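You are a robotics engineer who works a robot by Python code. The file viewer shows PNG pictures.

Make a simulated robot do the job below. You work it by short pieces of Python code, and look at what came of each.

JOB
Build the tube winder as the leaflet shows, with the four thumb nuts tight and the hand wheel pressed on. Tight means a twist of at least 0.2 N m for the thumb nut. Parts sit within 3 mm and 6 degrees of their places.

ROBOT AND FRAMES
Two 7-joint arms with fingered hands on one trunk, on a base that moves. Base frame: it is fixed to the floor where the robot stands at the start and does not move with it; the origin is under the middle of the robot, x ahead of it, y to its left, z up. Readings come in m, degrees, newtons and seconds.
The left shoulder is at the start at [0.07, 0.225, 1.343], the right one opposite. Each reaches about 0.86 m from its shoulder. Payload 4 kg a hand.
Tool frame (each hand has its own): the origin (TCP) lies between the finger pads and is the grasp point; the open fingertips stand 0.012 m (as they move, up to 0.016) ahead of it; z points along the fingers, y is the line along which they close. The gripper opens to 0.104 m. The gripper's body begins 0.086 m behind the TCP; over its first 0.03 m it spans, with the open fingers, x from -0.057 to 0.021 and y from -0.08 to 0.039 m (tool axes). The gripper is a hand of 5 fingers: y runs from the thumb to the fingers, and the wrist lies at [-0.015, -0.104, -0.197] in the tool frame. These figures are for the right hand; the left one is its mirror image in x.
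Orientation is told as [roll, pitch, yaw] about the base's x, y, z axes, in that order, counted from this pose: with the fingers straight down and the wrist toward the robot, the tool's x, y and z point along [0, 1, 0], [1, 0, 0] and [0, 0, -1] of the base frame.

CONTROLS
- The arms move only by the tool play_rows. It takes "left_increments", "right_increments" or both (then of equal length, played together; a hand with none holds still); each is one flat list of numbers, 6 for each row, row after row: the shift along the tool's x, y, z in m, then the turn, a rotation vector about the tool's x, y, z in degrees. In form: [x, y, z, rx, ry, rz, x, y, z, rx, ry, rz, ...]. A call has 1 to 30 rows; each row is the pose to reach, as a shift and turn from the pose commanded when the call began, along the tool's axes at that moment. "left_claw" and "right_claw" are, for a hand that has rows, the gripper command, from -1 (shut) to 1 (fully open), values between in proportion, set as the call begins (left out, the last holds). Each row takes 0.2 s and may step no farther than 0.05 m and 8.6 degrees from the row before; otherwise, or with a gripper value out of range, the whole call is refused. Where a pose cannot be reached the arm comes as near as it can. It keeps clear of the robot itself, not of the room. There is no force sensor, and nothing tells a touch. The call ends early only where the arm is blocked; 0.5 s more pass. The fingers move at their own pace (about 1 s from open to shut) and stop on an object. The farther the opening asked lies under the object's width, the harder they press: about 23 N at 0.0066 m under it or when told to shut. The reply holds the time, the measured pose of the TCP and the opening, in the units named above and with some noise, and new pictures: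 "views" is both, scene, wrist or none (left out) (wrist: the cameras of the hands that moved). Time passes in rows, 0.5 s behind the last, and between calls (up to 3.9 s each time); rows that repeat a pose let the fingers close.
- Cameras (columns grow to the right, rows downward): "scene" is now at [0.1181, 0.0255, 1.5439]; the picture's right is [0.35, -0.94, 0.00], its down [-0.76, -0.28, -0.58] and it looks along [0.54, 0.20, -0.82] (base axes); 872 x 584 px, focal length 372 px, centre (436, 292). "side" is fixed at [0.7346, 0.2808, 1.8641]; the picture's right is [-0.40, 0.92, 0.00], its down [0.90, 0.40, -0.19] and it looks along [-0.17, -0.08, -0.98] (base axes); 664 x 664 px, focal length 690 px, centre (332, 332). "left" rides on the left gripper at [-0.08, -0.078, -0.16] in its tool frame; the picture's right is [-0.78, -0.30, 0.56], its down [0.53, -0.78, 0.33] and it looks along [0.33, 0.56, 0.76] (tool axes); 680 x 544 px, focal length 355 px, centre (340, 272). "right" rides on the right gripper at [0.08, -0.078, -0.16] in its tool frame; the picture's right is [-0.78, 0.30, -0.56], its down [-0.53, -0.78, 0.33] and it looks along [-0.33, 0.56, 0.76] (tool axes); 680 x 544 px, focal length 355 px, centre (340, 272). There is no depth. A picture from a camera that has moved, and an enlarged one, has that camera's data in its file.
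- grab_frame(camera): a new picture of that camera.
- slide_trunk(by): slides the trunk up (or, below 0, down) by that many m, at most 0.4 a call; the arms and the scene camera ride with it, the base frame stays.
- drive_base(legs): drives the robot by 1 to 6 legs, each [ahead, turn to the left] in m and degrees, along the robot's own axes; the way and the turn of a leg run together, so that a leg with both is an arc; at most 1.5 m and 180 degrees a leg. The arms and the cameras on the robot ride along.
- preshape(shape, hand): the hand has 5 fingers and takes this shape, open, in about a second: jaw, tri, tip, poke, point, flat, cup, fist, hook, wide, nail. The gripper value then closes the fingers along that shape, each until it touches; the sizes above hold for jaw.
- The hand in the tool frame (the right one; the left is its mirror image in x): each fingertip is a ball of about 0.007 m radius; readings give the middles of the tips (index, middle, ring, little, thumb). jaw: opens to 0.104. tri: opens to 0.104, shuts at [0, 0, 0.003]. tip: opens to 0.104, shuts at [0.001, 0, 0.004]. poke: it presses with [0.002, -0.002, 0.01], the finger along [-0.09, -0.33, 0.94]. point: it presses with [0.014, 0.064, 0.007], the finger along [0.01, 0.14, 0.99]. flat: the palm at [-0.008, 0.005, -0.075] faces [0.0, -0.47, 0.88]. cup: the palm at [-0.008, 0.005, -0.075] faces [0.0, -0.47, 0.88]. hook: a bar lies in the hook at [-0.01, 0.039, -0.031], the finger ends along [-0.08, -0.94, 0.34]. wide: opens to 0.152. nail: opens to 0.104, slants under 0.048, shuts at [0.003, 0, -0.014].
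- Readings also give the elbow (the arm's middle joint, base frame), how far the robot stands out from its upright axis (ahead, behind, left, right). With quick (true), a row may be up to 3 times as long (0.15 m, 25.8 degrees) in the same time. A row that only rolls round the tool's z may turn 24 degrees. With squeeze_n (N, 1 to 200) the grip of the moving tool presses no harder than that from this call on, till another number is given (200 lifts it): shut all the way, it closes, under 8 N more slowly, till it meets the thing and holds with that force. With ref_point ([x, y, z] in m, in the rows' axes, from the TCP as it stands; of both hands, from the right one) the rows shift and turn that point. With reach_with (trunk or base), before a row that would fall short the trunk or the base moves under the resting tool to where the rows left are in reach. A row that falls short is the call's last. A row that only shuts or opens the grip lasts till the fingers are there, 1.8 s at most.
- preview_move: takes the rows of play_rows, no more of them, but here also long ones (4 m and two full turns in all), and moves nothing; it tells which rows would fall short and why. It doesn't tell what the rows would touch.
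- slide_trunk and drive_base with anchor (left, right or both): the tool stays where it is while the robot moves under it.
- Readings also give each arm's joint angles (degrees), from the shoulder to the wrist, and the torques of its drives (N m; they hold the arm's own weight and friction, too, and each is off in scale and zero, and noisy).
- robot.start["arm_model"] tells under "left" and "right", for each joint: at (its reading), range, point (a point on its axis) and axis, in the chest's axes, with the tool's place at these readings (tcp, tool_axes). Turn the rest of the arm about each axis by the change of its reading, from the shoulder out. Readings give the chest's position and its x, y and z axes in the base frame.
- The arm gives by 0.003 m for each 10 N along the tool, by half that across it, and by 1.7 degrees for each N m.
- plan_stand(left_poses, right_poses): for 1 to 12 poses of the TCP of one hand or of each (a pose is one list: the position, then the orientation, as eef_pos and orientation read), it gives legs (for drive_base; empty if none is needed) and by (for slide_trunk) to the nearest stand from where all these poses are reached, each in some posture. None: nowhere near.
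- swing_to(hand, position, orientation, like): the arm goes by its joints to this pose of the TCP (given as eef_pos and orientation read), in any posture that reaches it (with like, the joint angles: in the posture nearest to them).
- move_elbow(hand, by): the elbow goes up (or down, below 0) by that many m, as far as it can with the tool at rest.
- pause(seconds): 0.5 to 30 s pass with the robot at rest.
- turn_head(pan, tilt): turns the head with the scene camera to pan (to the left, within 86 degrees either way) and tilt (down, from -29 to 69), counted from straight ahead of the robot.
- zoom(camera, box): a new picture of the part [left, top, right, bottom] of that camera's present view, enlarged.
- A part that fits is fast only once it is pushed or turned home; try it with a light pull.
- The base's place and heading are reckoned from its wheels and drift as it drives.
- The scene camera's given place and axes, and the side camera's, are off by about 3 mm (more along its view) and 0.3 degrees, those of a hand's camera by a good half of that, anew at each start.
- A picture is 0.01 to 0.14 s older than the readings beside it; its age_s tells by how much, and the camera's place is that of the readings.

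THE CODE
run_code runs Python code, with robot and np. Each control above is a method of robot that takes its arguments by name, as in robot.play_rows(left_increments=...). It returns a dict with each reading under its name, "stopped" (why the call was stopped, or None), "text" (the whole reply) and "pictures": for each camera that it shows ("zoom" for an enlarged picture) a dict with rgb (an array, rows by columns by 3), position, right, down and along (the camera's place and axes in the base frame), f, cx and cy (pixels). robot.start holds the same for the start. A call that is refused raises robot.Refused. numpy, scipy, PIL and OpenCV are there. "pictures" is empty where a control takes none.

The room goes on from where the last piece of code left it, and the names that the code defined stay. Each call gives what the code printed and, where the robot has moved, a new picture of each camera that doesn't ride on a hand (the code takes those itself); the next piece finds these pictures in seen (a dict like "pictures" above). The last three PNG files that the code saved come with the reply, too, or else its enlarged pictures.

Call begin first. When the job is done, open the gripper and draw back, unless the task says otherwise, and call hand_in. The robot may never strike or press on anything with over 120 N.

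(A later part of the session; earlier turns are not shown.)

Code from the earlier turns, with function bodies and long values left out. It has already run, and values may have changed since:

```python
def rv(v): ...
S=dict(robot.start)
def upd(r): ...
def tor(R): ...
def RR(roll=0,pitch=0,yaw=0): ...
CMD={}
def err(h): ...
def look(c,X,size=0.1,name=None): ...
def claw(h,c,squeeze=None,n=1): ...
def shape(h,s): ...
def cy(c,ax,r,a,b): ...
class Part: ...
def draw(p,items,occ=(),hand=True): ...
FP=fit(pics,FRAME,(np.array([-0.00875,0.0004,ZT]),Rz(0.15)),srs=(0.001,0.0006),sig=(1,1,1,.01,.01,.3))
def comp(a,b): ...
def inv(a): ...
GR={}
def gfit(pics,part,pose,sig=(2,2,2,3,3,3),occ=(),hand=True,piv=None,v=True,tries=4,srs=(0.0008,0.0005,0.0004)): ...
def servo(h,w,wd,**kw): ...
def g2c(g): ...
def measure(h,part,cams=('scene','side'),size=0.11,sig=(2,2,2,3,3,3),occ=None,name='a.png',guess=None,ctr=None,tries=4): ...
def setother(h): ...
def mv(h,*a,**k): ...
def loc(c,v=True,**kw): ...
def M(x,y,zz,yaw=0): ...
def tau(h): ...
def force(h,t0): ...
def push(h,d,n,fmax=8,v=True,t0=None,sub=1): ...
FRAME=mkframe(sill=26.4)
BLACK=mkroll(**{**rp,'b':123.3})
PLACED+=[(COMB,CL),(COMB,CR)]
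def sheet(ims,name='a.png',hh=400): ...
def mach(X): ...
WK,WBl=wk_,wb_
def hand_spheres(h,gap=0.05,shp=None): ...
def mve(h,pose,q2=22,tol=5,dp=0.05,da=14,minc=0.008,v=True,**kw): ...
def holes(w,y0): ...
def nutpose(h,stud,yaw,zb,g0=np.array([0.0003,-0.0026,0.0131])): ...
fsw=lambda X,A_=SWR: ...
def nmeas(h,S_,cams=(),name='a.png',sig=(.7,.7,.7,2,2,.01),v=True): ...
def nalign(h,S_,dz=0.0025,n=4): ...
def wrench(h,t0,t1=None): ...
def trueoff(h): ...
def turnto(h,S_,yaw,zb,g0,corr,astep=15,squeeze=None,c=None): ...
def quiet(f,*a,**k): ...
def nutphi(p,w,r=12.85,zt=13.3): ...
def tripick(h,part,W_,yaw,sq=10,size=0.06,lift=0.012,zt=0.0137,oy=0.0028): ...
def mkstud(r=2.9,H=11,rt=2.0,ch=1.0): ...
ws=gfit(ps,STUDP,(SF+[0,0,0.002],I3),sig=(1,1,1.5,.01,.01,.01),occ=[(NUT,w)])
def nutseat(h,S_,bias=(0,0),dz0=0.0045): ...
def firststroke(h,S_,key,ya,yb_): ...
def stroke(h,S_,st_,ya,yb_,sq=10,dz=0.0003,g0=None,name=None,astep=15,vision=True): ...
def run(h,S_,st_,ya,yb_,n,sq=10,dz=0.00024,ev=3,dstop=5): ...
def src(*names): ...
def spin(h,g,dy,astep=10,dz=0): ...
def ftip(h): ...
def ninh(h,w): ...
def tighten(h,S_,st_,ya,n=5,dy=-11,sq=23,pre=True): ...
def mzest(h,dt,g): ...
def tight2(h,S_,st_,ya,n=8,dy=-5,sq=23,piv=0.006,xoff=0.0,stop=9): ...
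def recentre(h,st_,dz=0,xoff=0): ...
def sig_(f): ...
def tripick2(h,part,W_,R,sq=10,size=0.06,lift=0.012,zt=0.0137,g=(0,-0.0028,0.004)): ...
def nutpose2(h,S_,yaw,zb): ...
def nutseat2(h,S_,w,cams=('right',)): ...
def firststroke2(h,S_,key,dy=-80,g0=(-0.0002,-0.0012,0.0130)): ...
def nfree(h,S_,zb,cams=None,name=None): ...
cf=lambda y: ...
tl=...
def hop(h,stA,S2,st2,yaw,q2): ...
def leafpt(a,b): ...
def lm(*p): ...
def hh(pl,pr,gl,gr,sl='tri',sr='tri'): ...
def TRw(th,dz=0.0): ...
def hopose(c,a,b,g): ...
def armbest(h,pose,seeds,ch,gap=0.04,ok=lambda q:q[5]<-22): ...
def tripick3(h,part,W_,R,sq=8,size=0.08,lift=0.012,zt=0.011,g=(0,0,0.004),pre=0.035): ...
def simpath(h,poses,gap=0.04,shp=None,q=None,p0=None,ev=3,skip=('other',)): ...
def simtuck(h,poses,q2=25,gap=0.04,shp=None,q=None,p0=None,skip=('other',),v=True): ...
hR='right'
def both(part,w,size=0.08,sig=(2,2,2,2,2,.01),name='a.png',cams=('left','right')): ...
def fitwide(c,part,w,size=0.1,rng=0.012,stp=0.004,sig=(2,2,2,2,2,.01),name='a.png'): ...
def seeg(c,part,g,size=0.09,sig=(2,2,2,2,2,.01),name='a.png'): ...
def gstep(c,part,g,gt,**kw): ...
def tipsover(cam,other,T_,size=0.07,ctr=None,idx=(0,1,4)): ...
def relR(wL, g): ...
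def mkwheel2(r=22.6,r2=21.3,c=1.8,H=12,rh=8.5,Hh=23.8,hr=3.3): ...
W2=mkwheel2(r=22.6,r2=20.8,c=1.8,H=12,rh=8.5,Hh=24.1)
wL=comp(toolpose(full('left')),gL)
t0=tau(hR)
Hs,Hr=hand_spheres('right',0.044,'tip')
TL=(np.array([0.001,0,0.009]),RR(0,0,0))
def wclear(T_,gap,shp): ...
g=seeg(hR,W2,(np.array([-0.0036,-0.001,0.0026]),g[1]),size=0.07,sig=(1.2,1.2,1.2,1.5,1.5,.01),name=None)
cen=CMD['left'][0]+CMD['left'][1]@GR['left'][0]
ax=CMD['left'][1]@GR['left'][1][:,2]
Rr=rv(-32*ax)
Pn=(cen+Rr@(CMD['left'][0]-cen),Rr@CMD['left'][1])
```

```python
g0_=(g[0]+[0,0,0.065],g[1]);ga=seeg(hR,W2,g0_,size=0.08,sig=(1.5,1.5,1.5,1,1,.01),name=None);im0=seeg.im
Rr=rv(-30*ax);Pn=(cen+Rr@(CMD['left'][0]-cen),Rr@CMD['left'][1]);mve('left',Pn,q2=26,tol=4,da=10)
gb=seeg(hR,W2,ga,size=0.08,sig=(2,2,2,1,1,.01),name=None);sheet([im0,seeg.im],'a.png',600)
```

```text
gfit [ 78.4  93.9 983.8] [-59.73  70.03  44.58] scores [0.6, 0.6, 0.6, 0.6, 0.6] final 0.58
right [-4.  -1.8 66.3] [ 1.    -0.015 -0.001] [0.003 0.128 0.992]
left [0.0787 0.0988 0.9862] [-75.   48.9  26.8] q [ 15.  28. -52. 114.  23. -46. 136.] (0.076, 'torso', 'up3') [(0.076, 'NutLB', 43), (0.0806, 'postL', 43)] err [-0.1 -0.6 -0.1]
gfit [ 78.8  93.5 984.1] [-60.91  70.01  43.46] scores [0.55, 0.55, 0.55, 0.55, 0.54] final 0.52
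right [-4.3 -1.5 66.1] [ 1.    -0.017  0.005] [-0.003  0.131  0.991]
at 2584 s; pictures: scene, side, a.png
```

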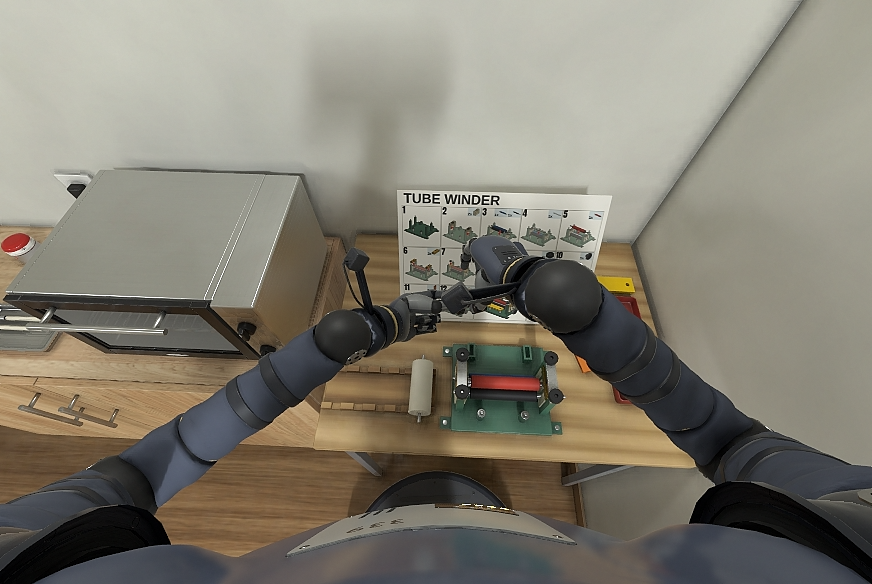

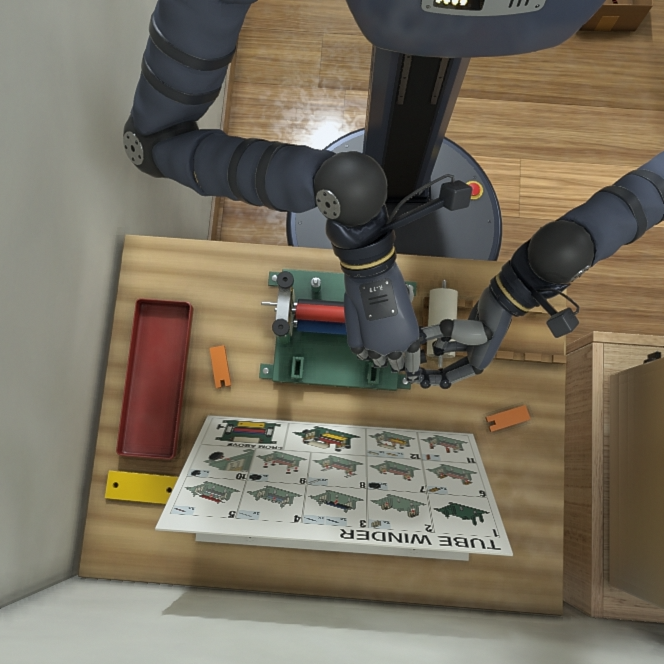

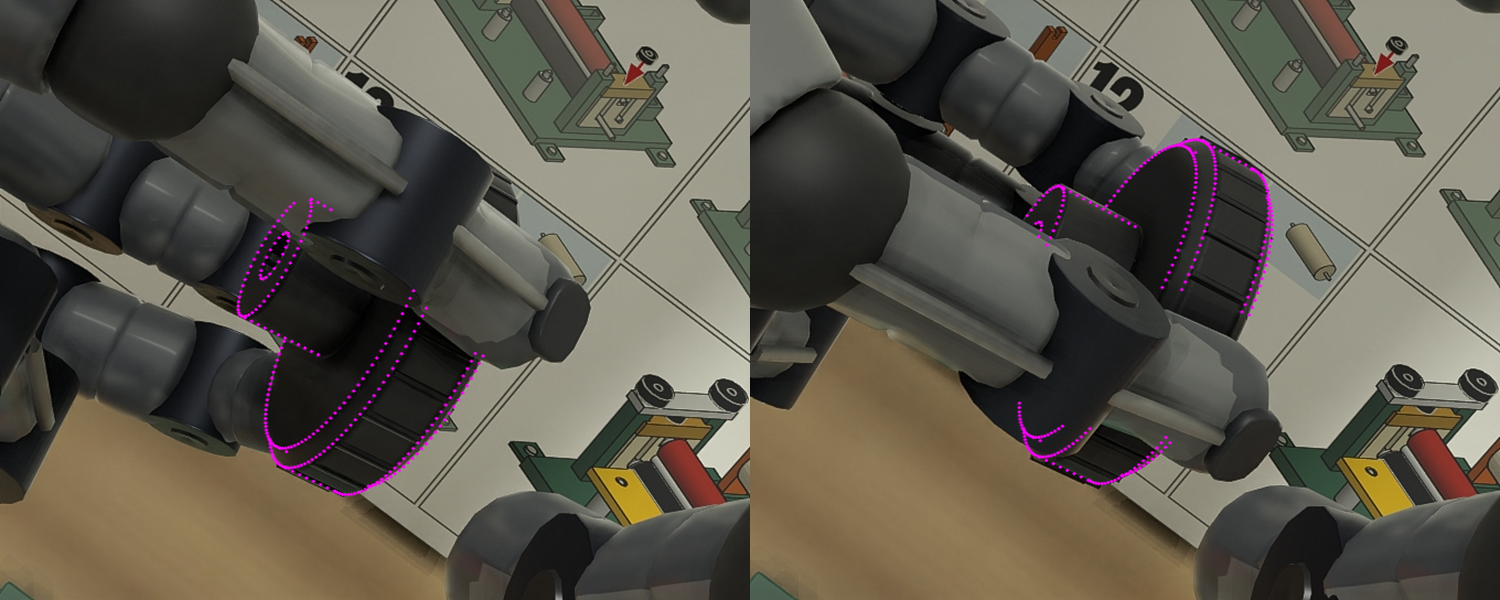

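```python
g=gb
for yy,zz in ((0.001,0.035),(0.001,0.015),(-0.0005,0.0035)):
    g=gstep(hR,W2,g,(np.array([-0.0055,yy,zz]),g[1]),size=0.07,sig=(1,1,1,1,1,.01),name=None)
im0=seeg.im;sheet([im0,look('left',wL[0],0.09)],'a.png',600)
```

```text
gfit [ 78.9  93.3 985.9] [-63.31  70.43  41.22] scores [0.55, 0.55, 0.55, 0.55, 0.54] final 0.53
right [-4.2  1.5 35. ] [ 1.    -0.019  0.02 ] [-0.017  0.13   0.991]
gfit [ 79.   95.8 984.8] [-62.92  70.67  41.63] scores [0.57, 0.57, 0.57, 0.56, 0.56] final 0.56
right [-6.4  1.7 15.1] [ 1.    -0.019  0.023] [-0.02   0.125  0.992]
gfit [ 79.7  94.  984.4] [-61.09  70.54  43.29] scores [0.56, 0.56, 0.56, 0.55, 0.55] final 0.55
right [-5.5 -0.9  3. ] [ 1.    -0.016  0.01 ] [-0.008  0.124  0.992]
at 2587 s; pictures: scene, side, a.png
```

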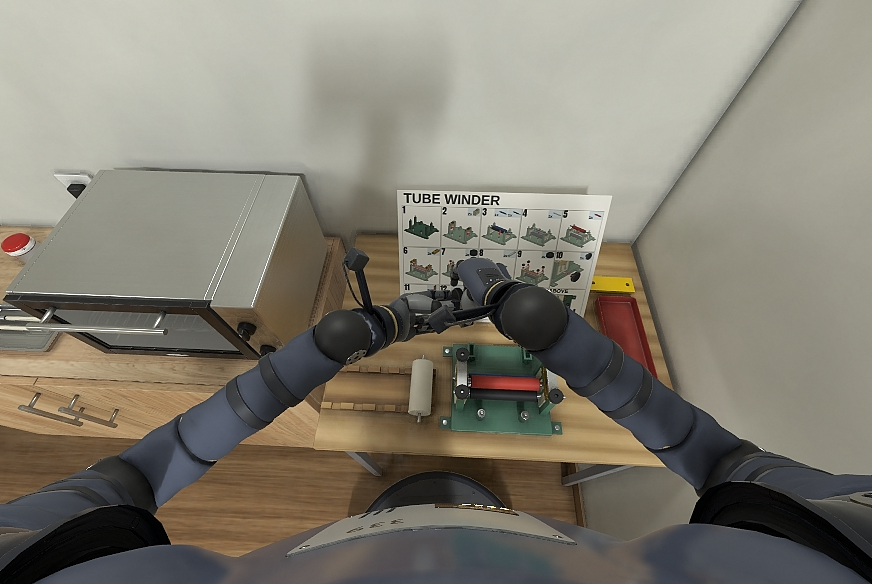

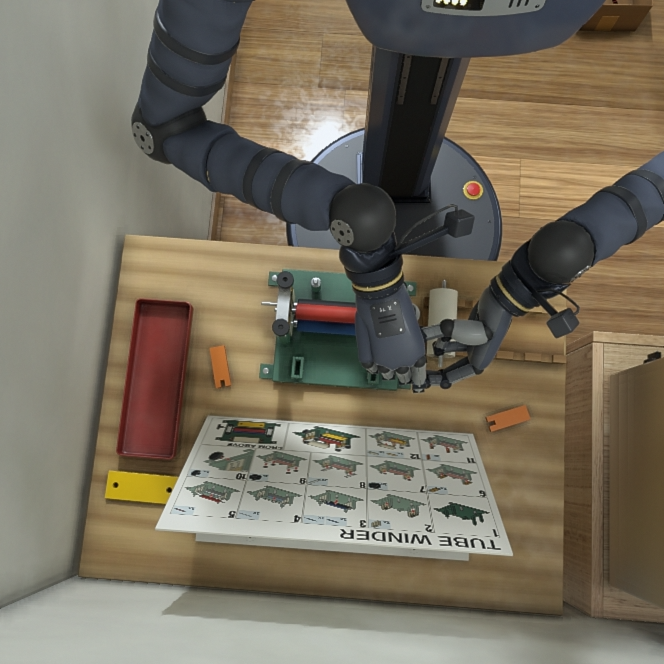

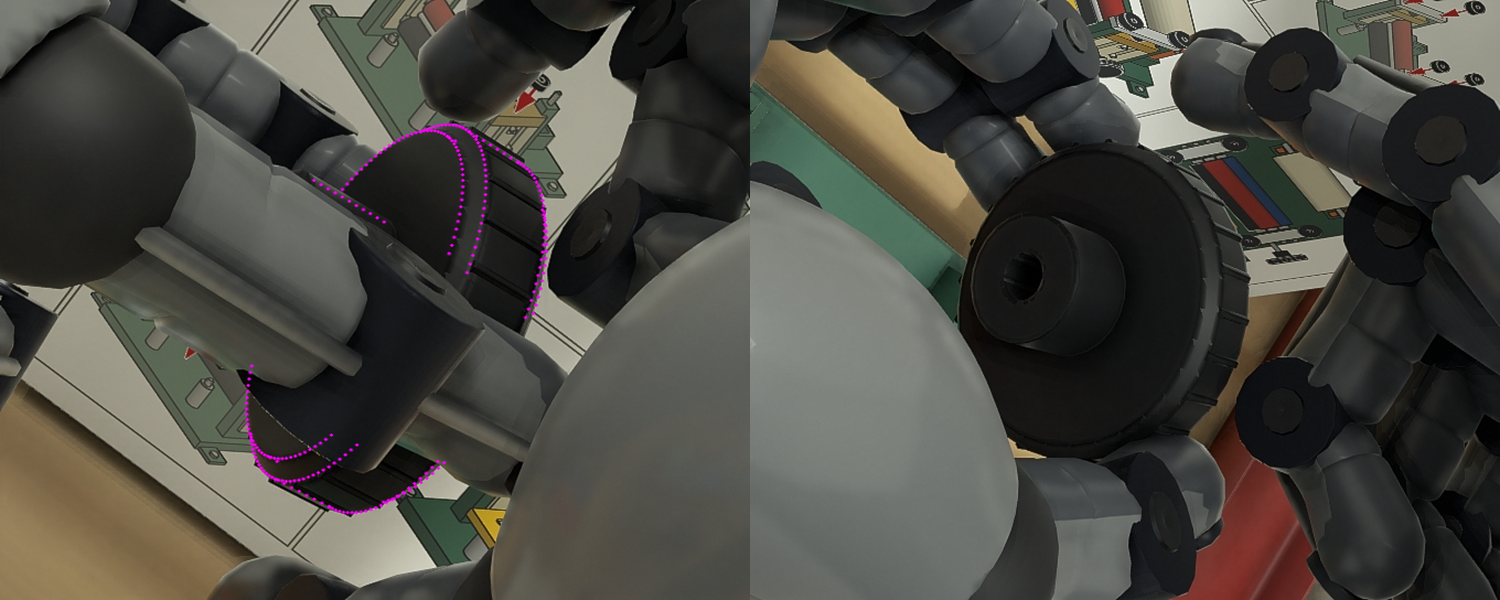

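```python
t0=tau(hR);print(claw(hR,-1,squeeze=9,n=5),ftip(hR),np.round(force(hR,t0),1),ftip('left'))
g=seeg(hR,W2,g,size=0.07,sig=(1,1,1,1,1,.01),name=None);sheet([seeg.im,look('left',wL[0],0.08)],'a.png',600)
```

```text
0.0404 [[0.3, 26.4, 4.2], [-8.3, -2.8, -58.0], [0.3, -29.0, 3.6]] [ 0.4 -0.1 -1. ] [[-7.7, 24.6, 4.0], [9.2, 24.8, 2.8], [0.0, -29.7, 3.0]]
gfit [ 79.3  94.  984.5] [-59.79  70.2   44.48] scores [0.58, 0.58, 0.58, 0.58, 0.57] final 0.57
right [-5.3 -1.4  2.8] [ 1.    -0.015  0.001] [0.001 0.125 0.992]
at 2590 s; pictures: scene, side, a.png
```

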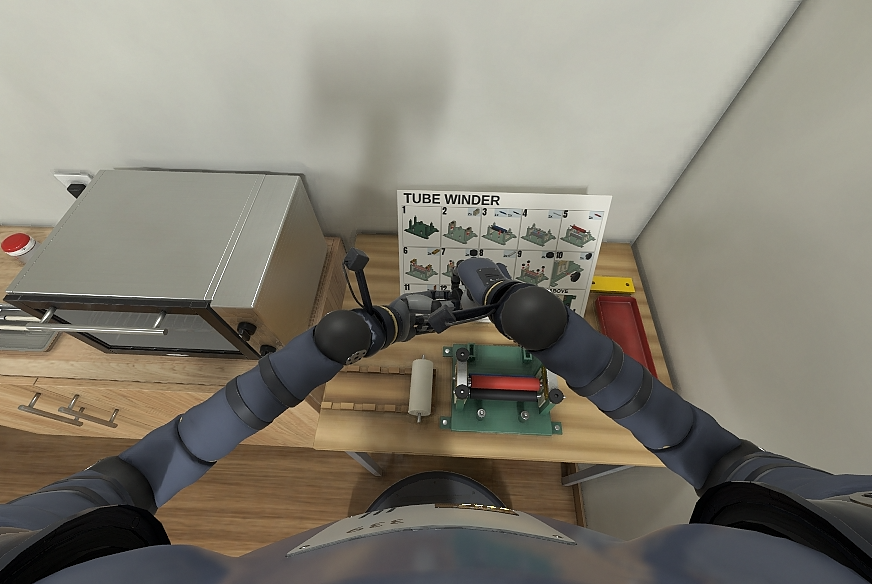

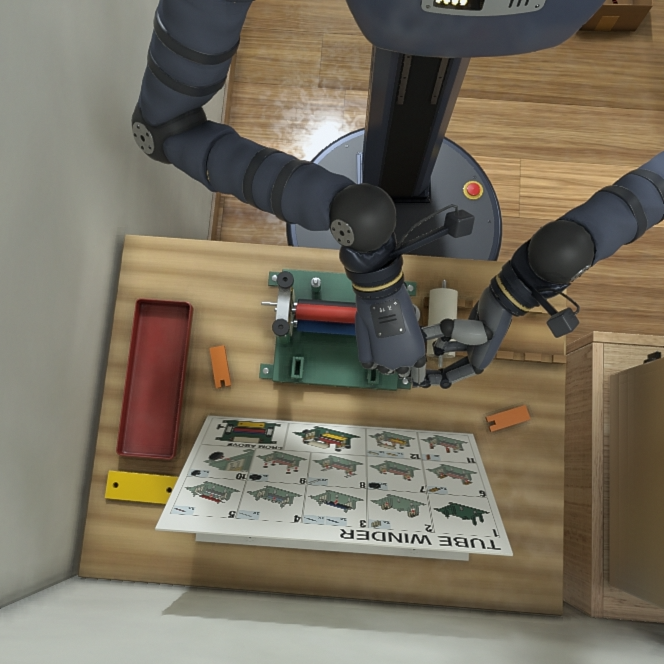

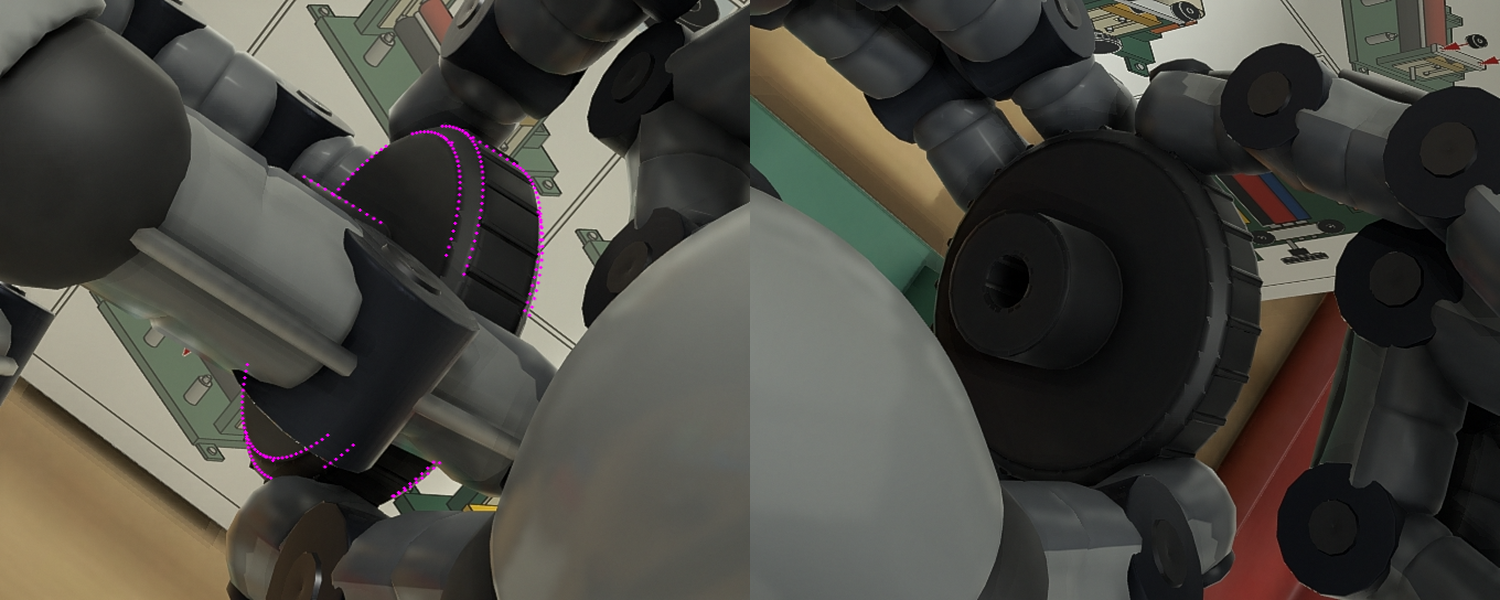

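```python
print(claw('left',g2c(0.052),n=3));ga=seeg(hR,W2,g,size=0.07,sig=(1,1,1,2,2,.01),name=None);im0=seeg.im
upd(robot.pause(seconds=3));gb=seeg(hR,W2,ga,size=0.07,sig=(1,1,1,2,2,.01),name=None);print(ftip(hR));sheet([im0,seeg.im],'a.png',500)
if np.linalg.norm(gb[0]-g[0])<0.002 and gb[1][0,2]>0.995:
    claw('left',g2c(0.056),n=1);mv('left',d=list(CMD['left'][1]@[0,0,-0.03]),free=False,check=False,v=False,step=0.008);mv('left',d=list(CMD['left'][1]@[0,0,-0.04]),free=False,check=False,v=False,step=0.02)
    GR[hR]=seeg(hR,W2,gb,size=0.07,sig=(1,1,1,2,2,.01),name='b.png')
```

```text
0.052
gfit [ 78.9  93.7 984.3] [-60.22  69.99  44.09] scores [0.59, 0.59, 0.59, 0.59, 0.59] final 0.59
right [-5.5 -1.7  3. ] [ 1.    -0.016  0.001] [0.001 0.129 0.992]
gfit [ 78.9  93.8 984.2] [-60.39  69.5   43.93] scores [0.59, 0.59, 0.59, 0.58, 0.58] final 0.57
right [-5.5 -1.7  3.1] [ 1.    -0.017 -0.002] [0.004 0.137 0.991]
[[-0.5, 25.8, 4.0], [-9.5, -1.9, -58.4], [0.3, -29.0, 3.6]]
gfit [ 78.6  93.2 984.5] [-61.81  69.72  42.59] scores [0.63, 0.63, 0.63, 0.63, 0.63] final 0.62
right [-5.4 -2.   2.6] [ 1.    -0.018  0.007] [-0.005  0.138  0.99 ]
at 2597 s; pictures: scene, side, a.png, b.png
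```

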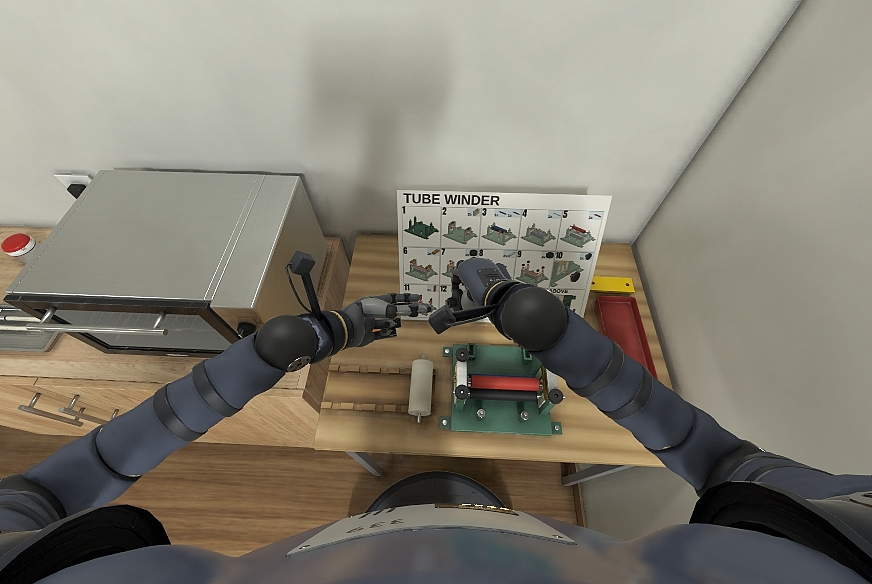

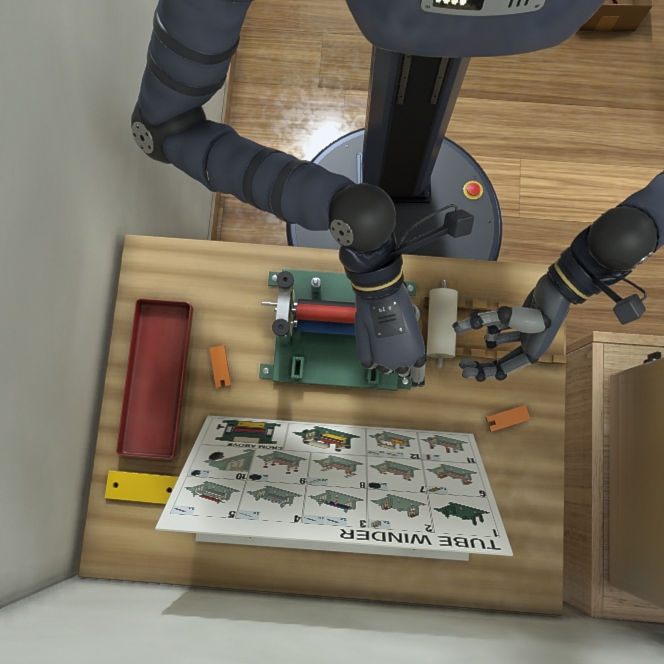

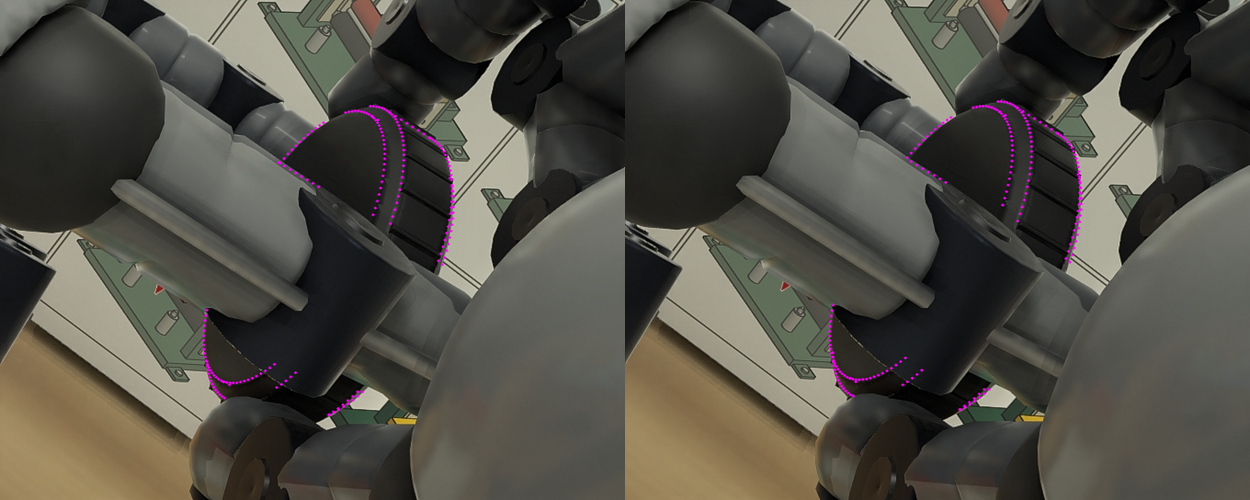

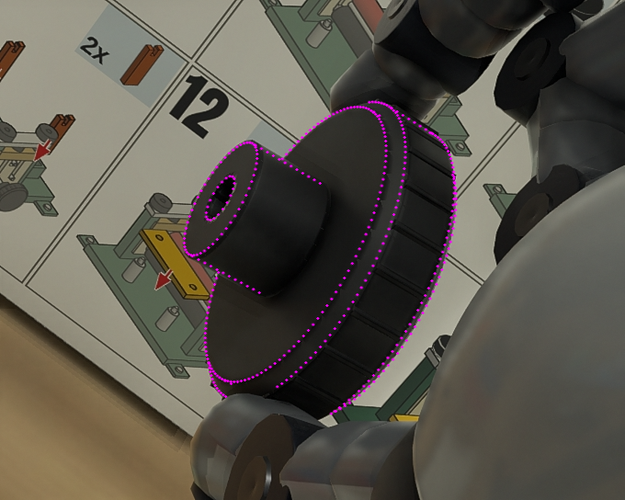

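```python
AX=-WK[1][:,0];SH=WK[0]+WK[1]@[0.1233,0,0];print(AX,SH)
def wheelpose(gap,w=None):
    "wheel on the shaft's line, its hub face this far from the shaft's end"
    R=RR(0,0,0)@GR['right'][1] if w is None else w[1];c=np.cross(R[:,2],AX);R=rv(np.degrees(c/max(np.linalg.norm(c),1e-9)*np.arcsin(np.linalg.norm(c))))@R
    return SH-AX*(0.0241+gap),R
Pw=comp(wheelpose(0.012),inv(GR[hR]));print(Pw[0],tor(Pw[1]))
setother(hR);path=[(np.array([0.04,-0.04,1.0]),RR(5,-5,10)),(Pw[0]+[0,-0.01,0.14],Pw[1]),(Pw[0]+[0,-0.005,0.04],Pw[1]),Pw]
mn,mj,q=simtuck(hR,path,q2=24,gap=0.042,skip=(),v=False);print(mn,mj,q.round())
if mn>0.012:
    for P_ in path:mve(hR,P_,q2=24,tol=3)
    w=measure(hR,W2,cams=('scene','side'),size=0.07,sig=(1.2,1.2,1.2,1.5,1.5,.01))
```

```text
[-0.0041  1.      0.0031] [-0.023  -0.1236  0.7989]
[-0.0207 -0.1544  0.8015] [ 0.6032  0.0093 -0.819 ]
0.0309 3.5687633406512873 [-33.  24.  -3. 114.   4. -44.  26.]
right [ 0.0399 -0.04    1.0001] [ 5. -5. 10.] q [-10.  25. -11. 140.  13. -81.  24.] (0.067, 'torso', 'up3') [(0.1157, 'NutRB', 19), (0.1195, 'postR', 19)] err [-1.2  0.5  0.4]
right [-0.0207 -0.1644  0.9414] [ 0.6 -0.  -0.8] q [-35.  27.  10. 138.  16. -67.  21.] (0.046, 'rwall', 'up6') [(0.0853, 'NutRB', 26), (0.0855, 'NutRF', 19)] err [-0.  -0.7 -0.7]
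right [-0.0207 -0.1594  0.8413] [ 0.6 -0.  -0.8] q [-34.  21.   3. 122.   9. -51.  19.] (0.061, 'torso', 'up3') [(0.0493, 'black', 19), (0.0542, 'NutRB', 22)] err [ 0.5 -0.3 -1.2]
right [-0.0207 -0.1543  0.8015] [ 0.6 -0.  -0.8] q [-33.  21.  -0. 114.   6. -45.  20.] (0.059, 'torso', 'up3') [(0.0306, 'black', 19), (0.0325, 'table', 26)] err [ 1.  -0.5 -0.4]
gfit [ -22.6 -159.4  799.2] [-88.28  81.97   2.1 ] scores [0.58, 0.57, 0.57, 0.57] final 0.57
at 2611 s; pictures: scene, side, a.png
```

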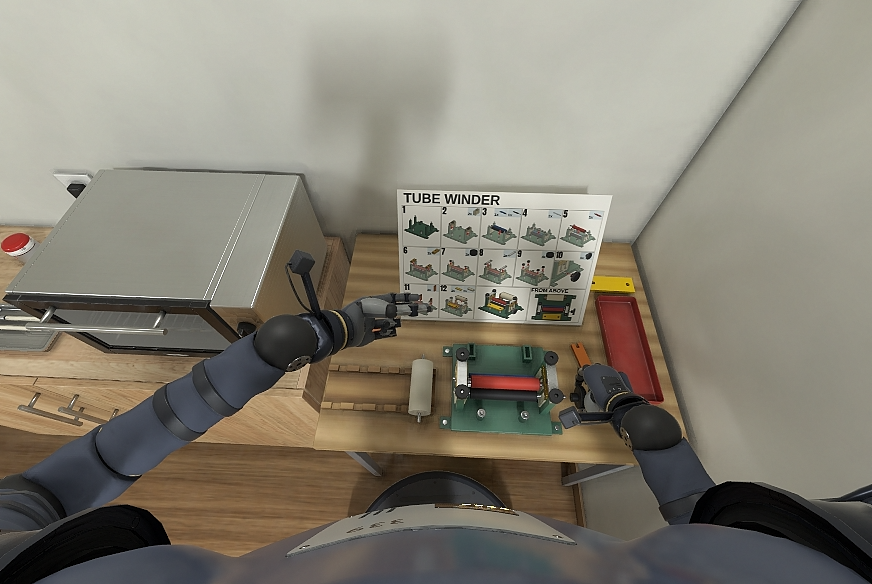

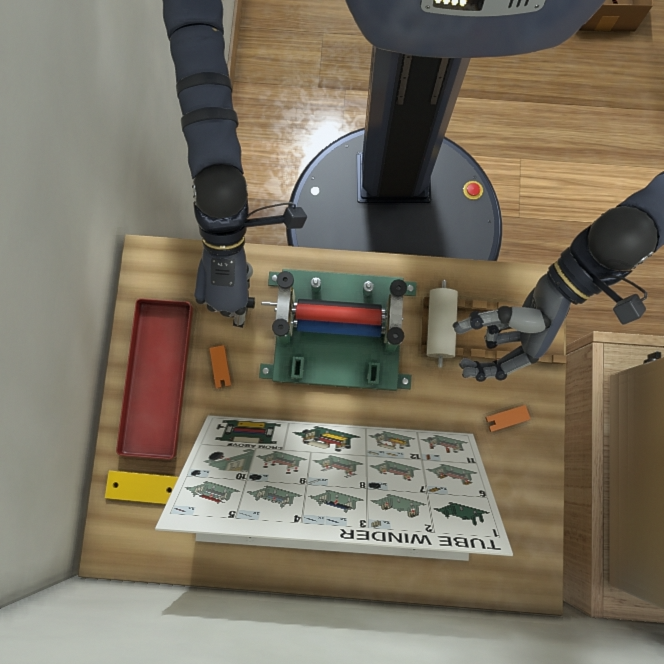

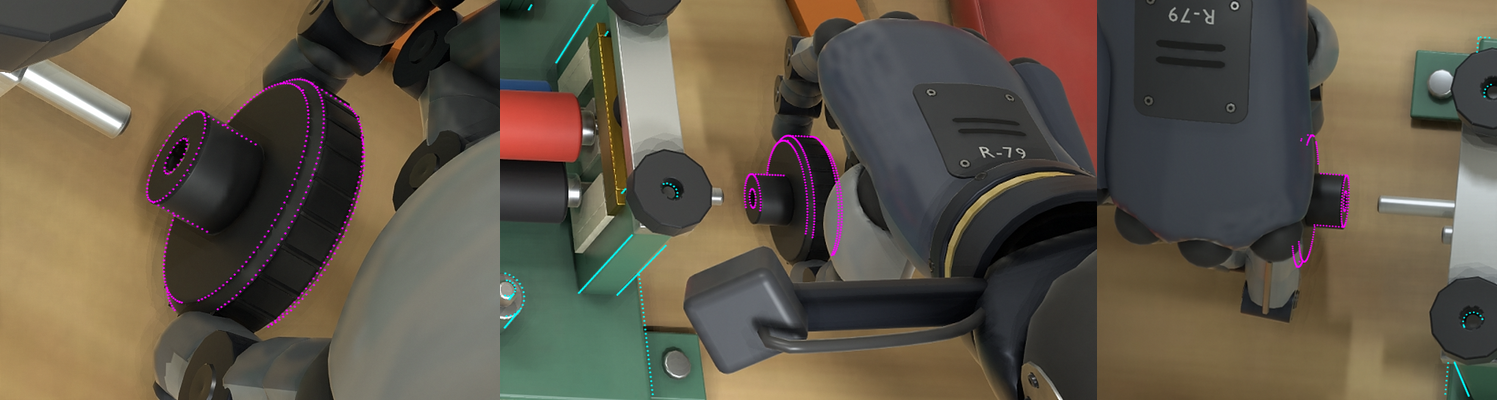

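```python
SHAFT=Part([cy([0,0,0],2,3.0,0.6,24),cy([0,0,0],2,2.4,0,1)],ds=0.0007)
Rs=wheelpose(0)[1];WS=(SH.copy(),Rs)
def wmeas(v=True,name='a.png',fits=True):
    global WS
    w=quiet(measure,hR,W2,cams=('scene','side'),size=0.06,sig=(1,1,1,1.5,1.5,.01),name=None,ctr=np.array([0,0,0.02]),tries=3);pics=measure.pics
    if fits:ws=quiet(gfit,pics,SHAFT,WS,sig=(.5,.7,.5,.1,.1,.01),occ=[(FRAME,FP),(W2,w)]+[p_ for p_ in PLACED if p_[0] is not BLACK],tries=3)
    else:ws=WS
    hub=w[0]+w[1]@[0,0,0.0241];d=hub-ws[0];al=d@AX;lat=d-al*AX;tl=np.degrees(np.cross(AX,w[1][:,2]))
    if v:print('hub-shaft: u %.2f z %.2f along %.2f'%(lat[0]*1000,lat[2]*1000,al*1000),'tilt(u,z)',tl[[0,2]].round(1),'shaft',((ws[0]-SH)*1000).round(2),'inh',(GR[hR][0]*1000).round(1),GR[hR][1][:,2].round(3),err(hR)[0])
    if name:sheet([draw(p_,[(W2,w),(SHAFT,ws)]) for p_ in pics],name,520)
    return w,ws,lat,al,tl
def walign(gap,k=0.8,**kw):
    global w,ws,lat,al,tl
    hub=w[0]+w[1]@[0,0,0.0241];Rn=rv(-tl*k*(np.abs(tl).max()>0.7))@w[1];hn=hub-lat*k+AX*(-gap-al)
    servo(hR,w,(hn-Rn@[0,0,0.0241],Rn),v=False);w,ws,lat,al,tl=wmeas(**kw)
w,ws,lat,al,tl=wmeas()
walign(0.006);walign(0.003)
```

```text
hub-shaft: u -0.21 z -0.14 along -11.05 tilt(u,z) [0.  0.2] shaft [ 0.36 -0.73  0.52] inh [-5.  -2.3  1.5] [ 1.    -0.018  0.008] [ 1.  -0.5 -0.4]
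hub-shaft: u 0.17 z -0.72 along -6.74 tilt(u,z) [0.6 0.1] shaft [ 0.3  -0.33  0.32] inh [-5.8 -1.6  3.3] [ 1.    -0.018 -0.001] [0.2 1.  0.2]
hub-shaft: u -0.41 z 0.61 along -2.50 tilt(u,z) [0.  0.2] shaft [ 0.3  -0.81  0.33] inh [-5.  -2.2  1.5] [ 1.    -0.018  0.009] [ 0.2 -1.2 -0.3]
at 2613 s; pictures: scene, side, a.png
```

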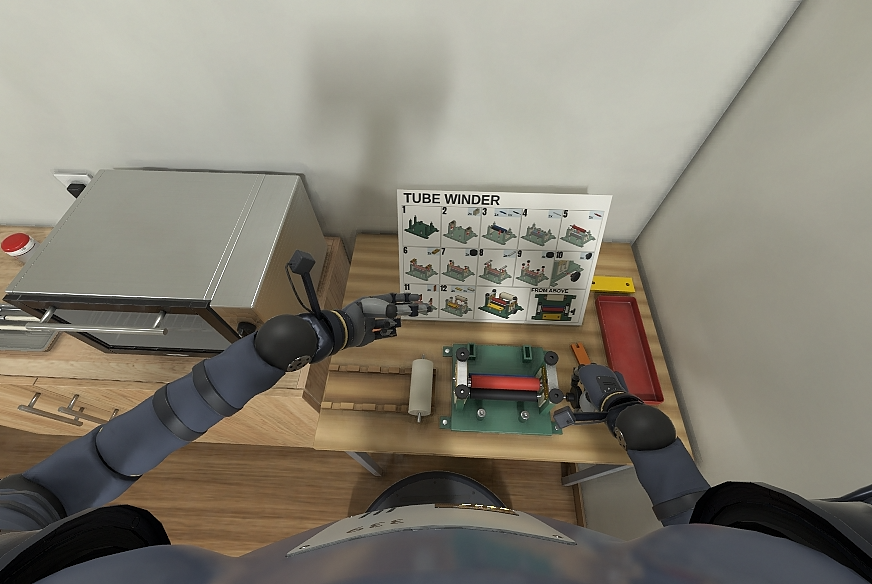

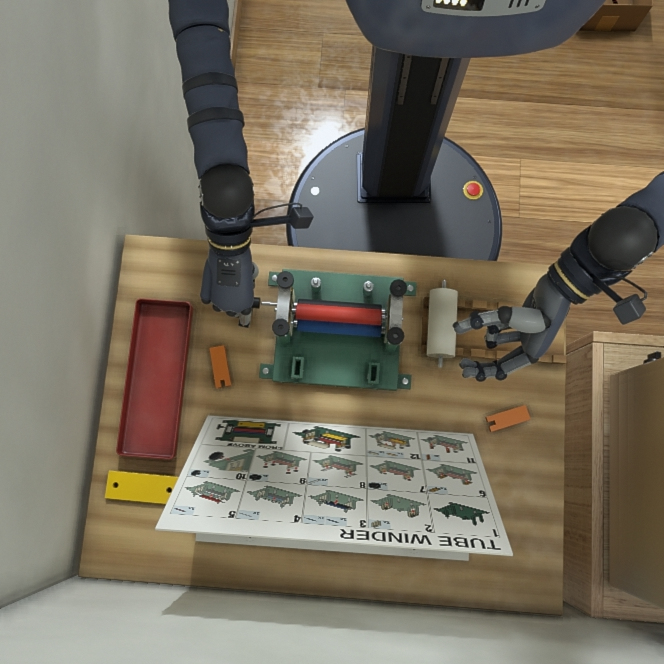

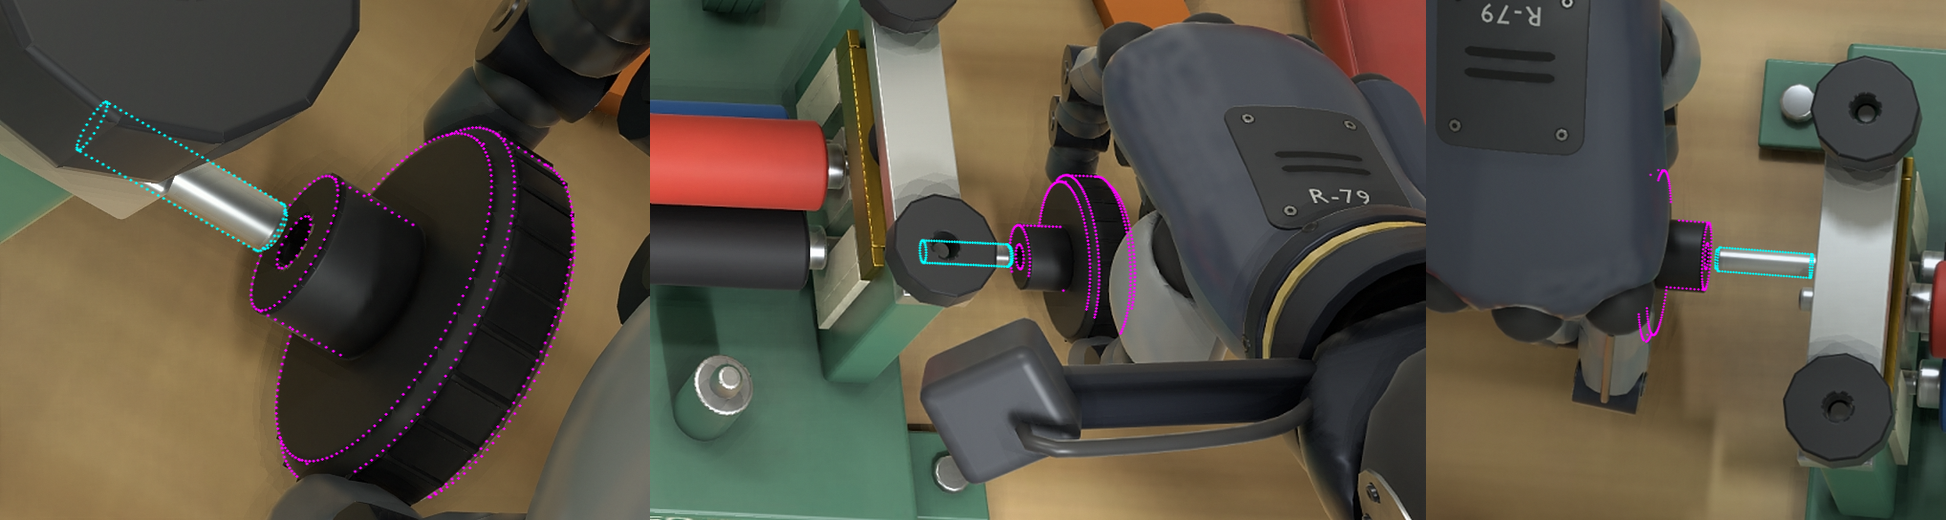

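```python
WS=(SH+np.array([0.32,-0.6,0.4])/1000,Rs);t0=tau(hR)
for i in range(7):
    d=AX*0.0015-np.array([lat[0]*0.5,0,lat[2]*0.2]);push(hR,list(d),1,fmax=99,v=False);F=force(hR,t0);a0=al
    w,ws,lat,al,tl=wmeas(fits=False,name='a.png');print('   F',np.round(F,1),ftip(hR)[0],ftip(hR)[2])
    if F[1]<-4.5 or np.abs(tl).max()>4:break
```

```text
hub-shaft: u 0.04 z -1.26 along -0.79 tilt(u,z) [0.3 0. ] shaft [ 0.32 -0.6   0.4 ] inh [-5.9 -1.6  3.3] [ 1.    -0.018  0.003] [-0.1  0.2 -0.8]
   F [ 0.9  0.2 -1.4] [-0.5, 25.8, 4.0] [0.3, -29.0, 3.6]
hub-shaft: u 0.19 z -0.02 along -0.32 tilt(u,z) [ 0.3 -0. ] shaft [ 0.32 -0.6   0.4 ] inh [-6.  -1.6  3.1] [ 1.    -0.018  0.001] [ 0.3  0.2 -0.1]
   F [ 0.9 -1.  -1.1] [-0.5, 25.8, 4.0] [0.3, -29.0, 3.6]
hub-shaft: u 0.14 z -0.40 along 1.42 tilt(u,z) [0.6 0. ] shaft [ 0.32 -0.6   0.4 ] inh [-6.2 -1.7  3.1] [ 1.    -0.018 -0.003] [ 0.2 -0.7 -0. ]
   F [ 1.  -1.4 -1.1] [-0.5, 25.8, 4.0] [0.3, -29.0, 3.6]
hub-shaft: u -0.07 z 0.79 along 1.88 tilt(u,z) [0.4 0.2] shaft [ 0.32 -0.6   0.4 ] inh [-5.9 -1.7  2.4] [ 1.    -0.018  0.002] [ 0.3 -0.7  0.2]
   F [ 0.3 -1.7 -0.2] [-0.5, 25.8, 4.0] [0.3, -29.0, 3.6]
hub-shaft: u 0.16 z -0.22 along 2.83 tilt(u,z) [-0.7 -0. ] shaft [ 0.32 -0.6   0.4 ] inh [-6.6 -1.8  2.8] [ 1.    -0.018  0.018] [-0.3 -1.9  0.9]
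   F [ 0.5 -3.9 -0.8] [-0.5, 25.8, 4.0] [-1.3, -28.2, 3.0]
hub-shaft: u 0.19 z -0.20 along 2.84 tilt(u,z) [-0.4 -0. ] shaft [ 0.32 -0.6   0.4 ] inh [-6.9 -1.9  2.7] [ 1.    -0.018  0.013] [-0.  -3.   0.5]
   F [ 0.1 -5.1  0.6] [-0.5, 25.8, 4.0] [-1.3, -28.2, 3.0]
at 2616 s; pictures: scene, side, a.png
```

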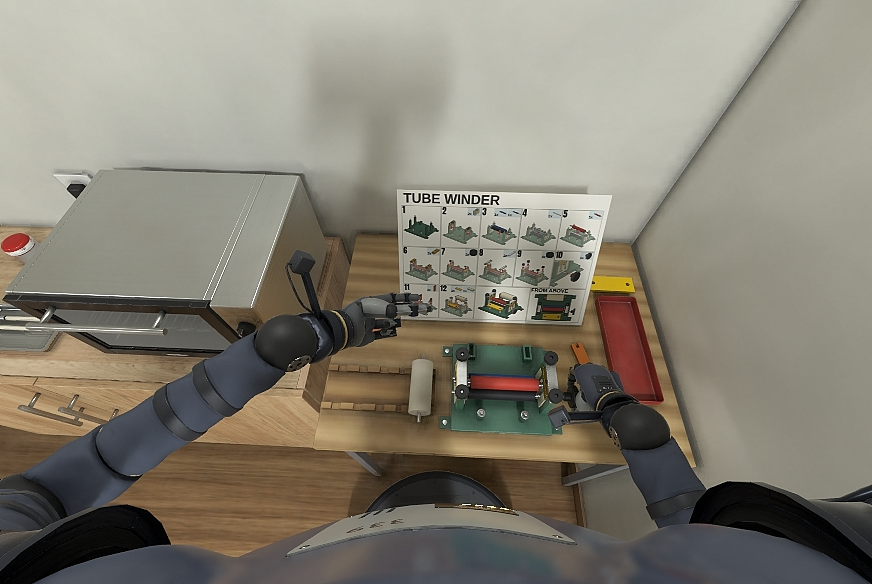

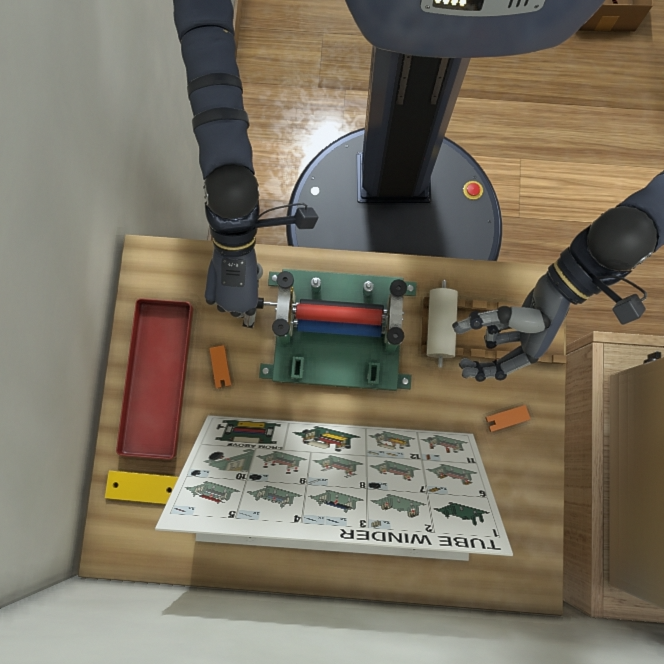

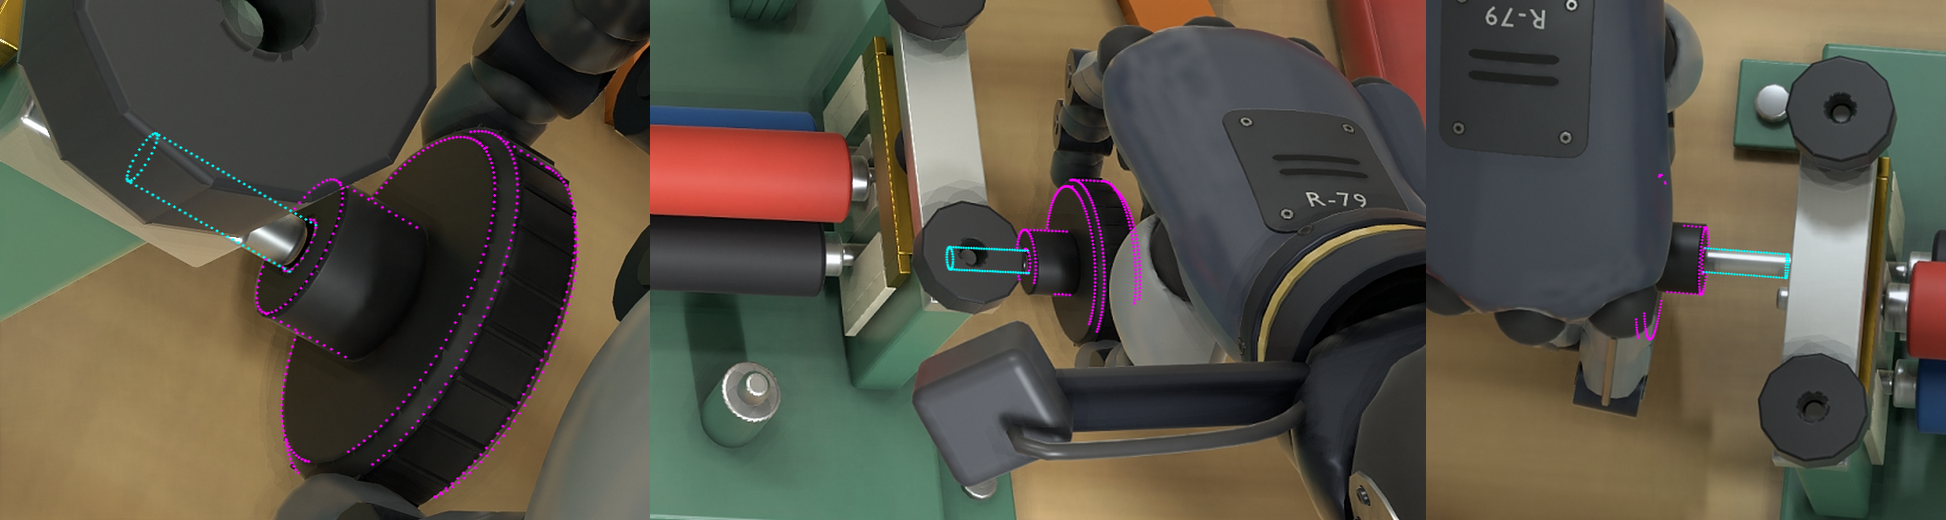

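```python
hubc=w[0]+w[1]@[0,0,0.0241]
ps=[look('right',hubc,0.02),look('side',hubc,0.02)]
for c in('scene','side'):loc(c,v=False)
pics=[look(c,M(-15,s,44)[0],0.04) for c,s in (('side',70),('side',-70),('scene',70),('scene',-70))]
wk=gfit(pics,BLACK,(WK[0]+AX*0.002,WK[1]),sig=(.3,1.5,.3,.2,.01,.2),occ=[(FRAME,FP)]+[p_ for p_ in PLACED if p_[0] is not BLACK]);print(mach(wk[0]),mach(WK[0]))
sheet([np.clip((p_['rgb']/255.)**0.7*255,0,255) for p_ in ps],'a.png',650);sheet([draw(p_,[(BLACK,wk)],occ=[(FRAME,FP)]+[q_ for q_ in PLACED if q_[0] is not BLACK]) for p_ in pics],'b.png')
```

```text
gfit [-23.3   2.7 799.5] [  0.14   0.13 -89.76] scores [0.67, 0.67, 0.66, 0.66] final 0.66
[-14.7   2.2  41.4] [-14.9  -0.7  41.3]
at 2616 s; pictures: a.png, b.png
```

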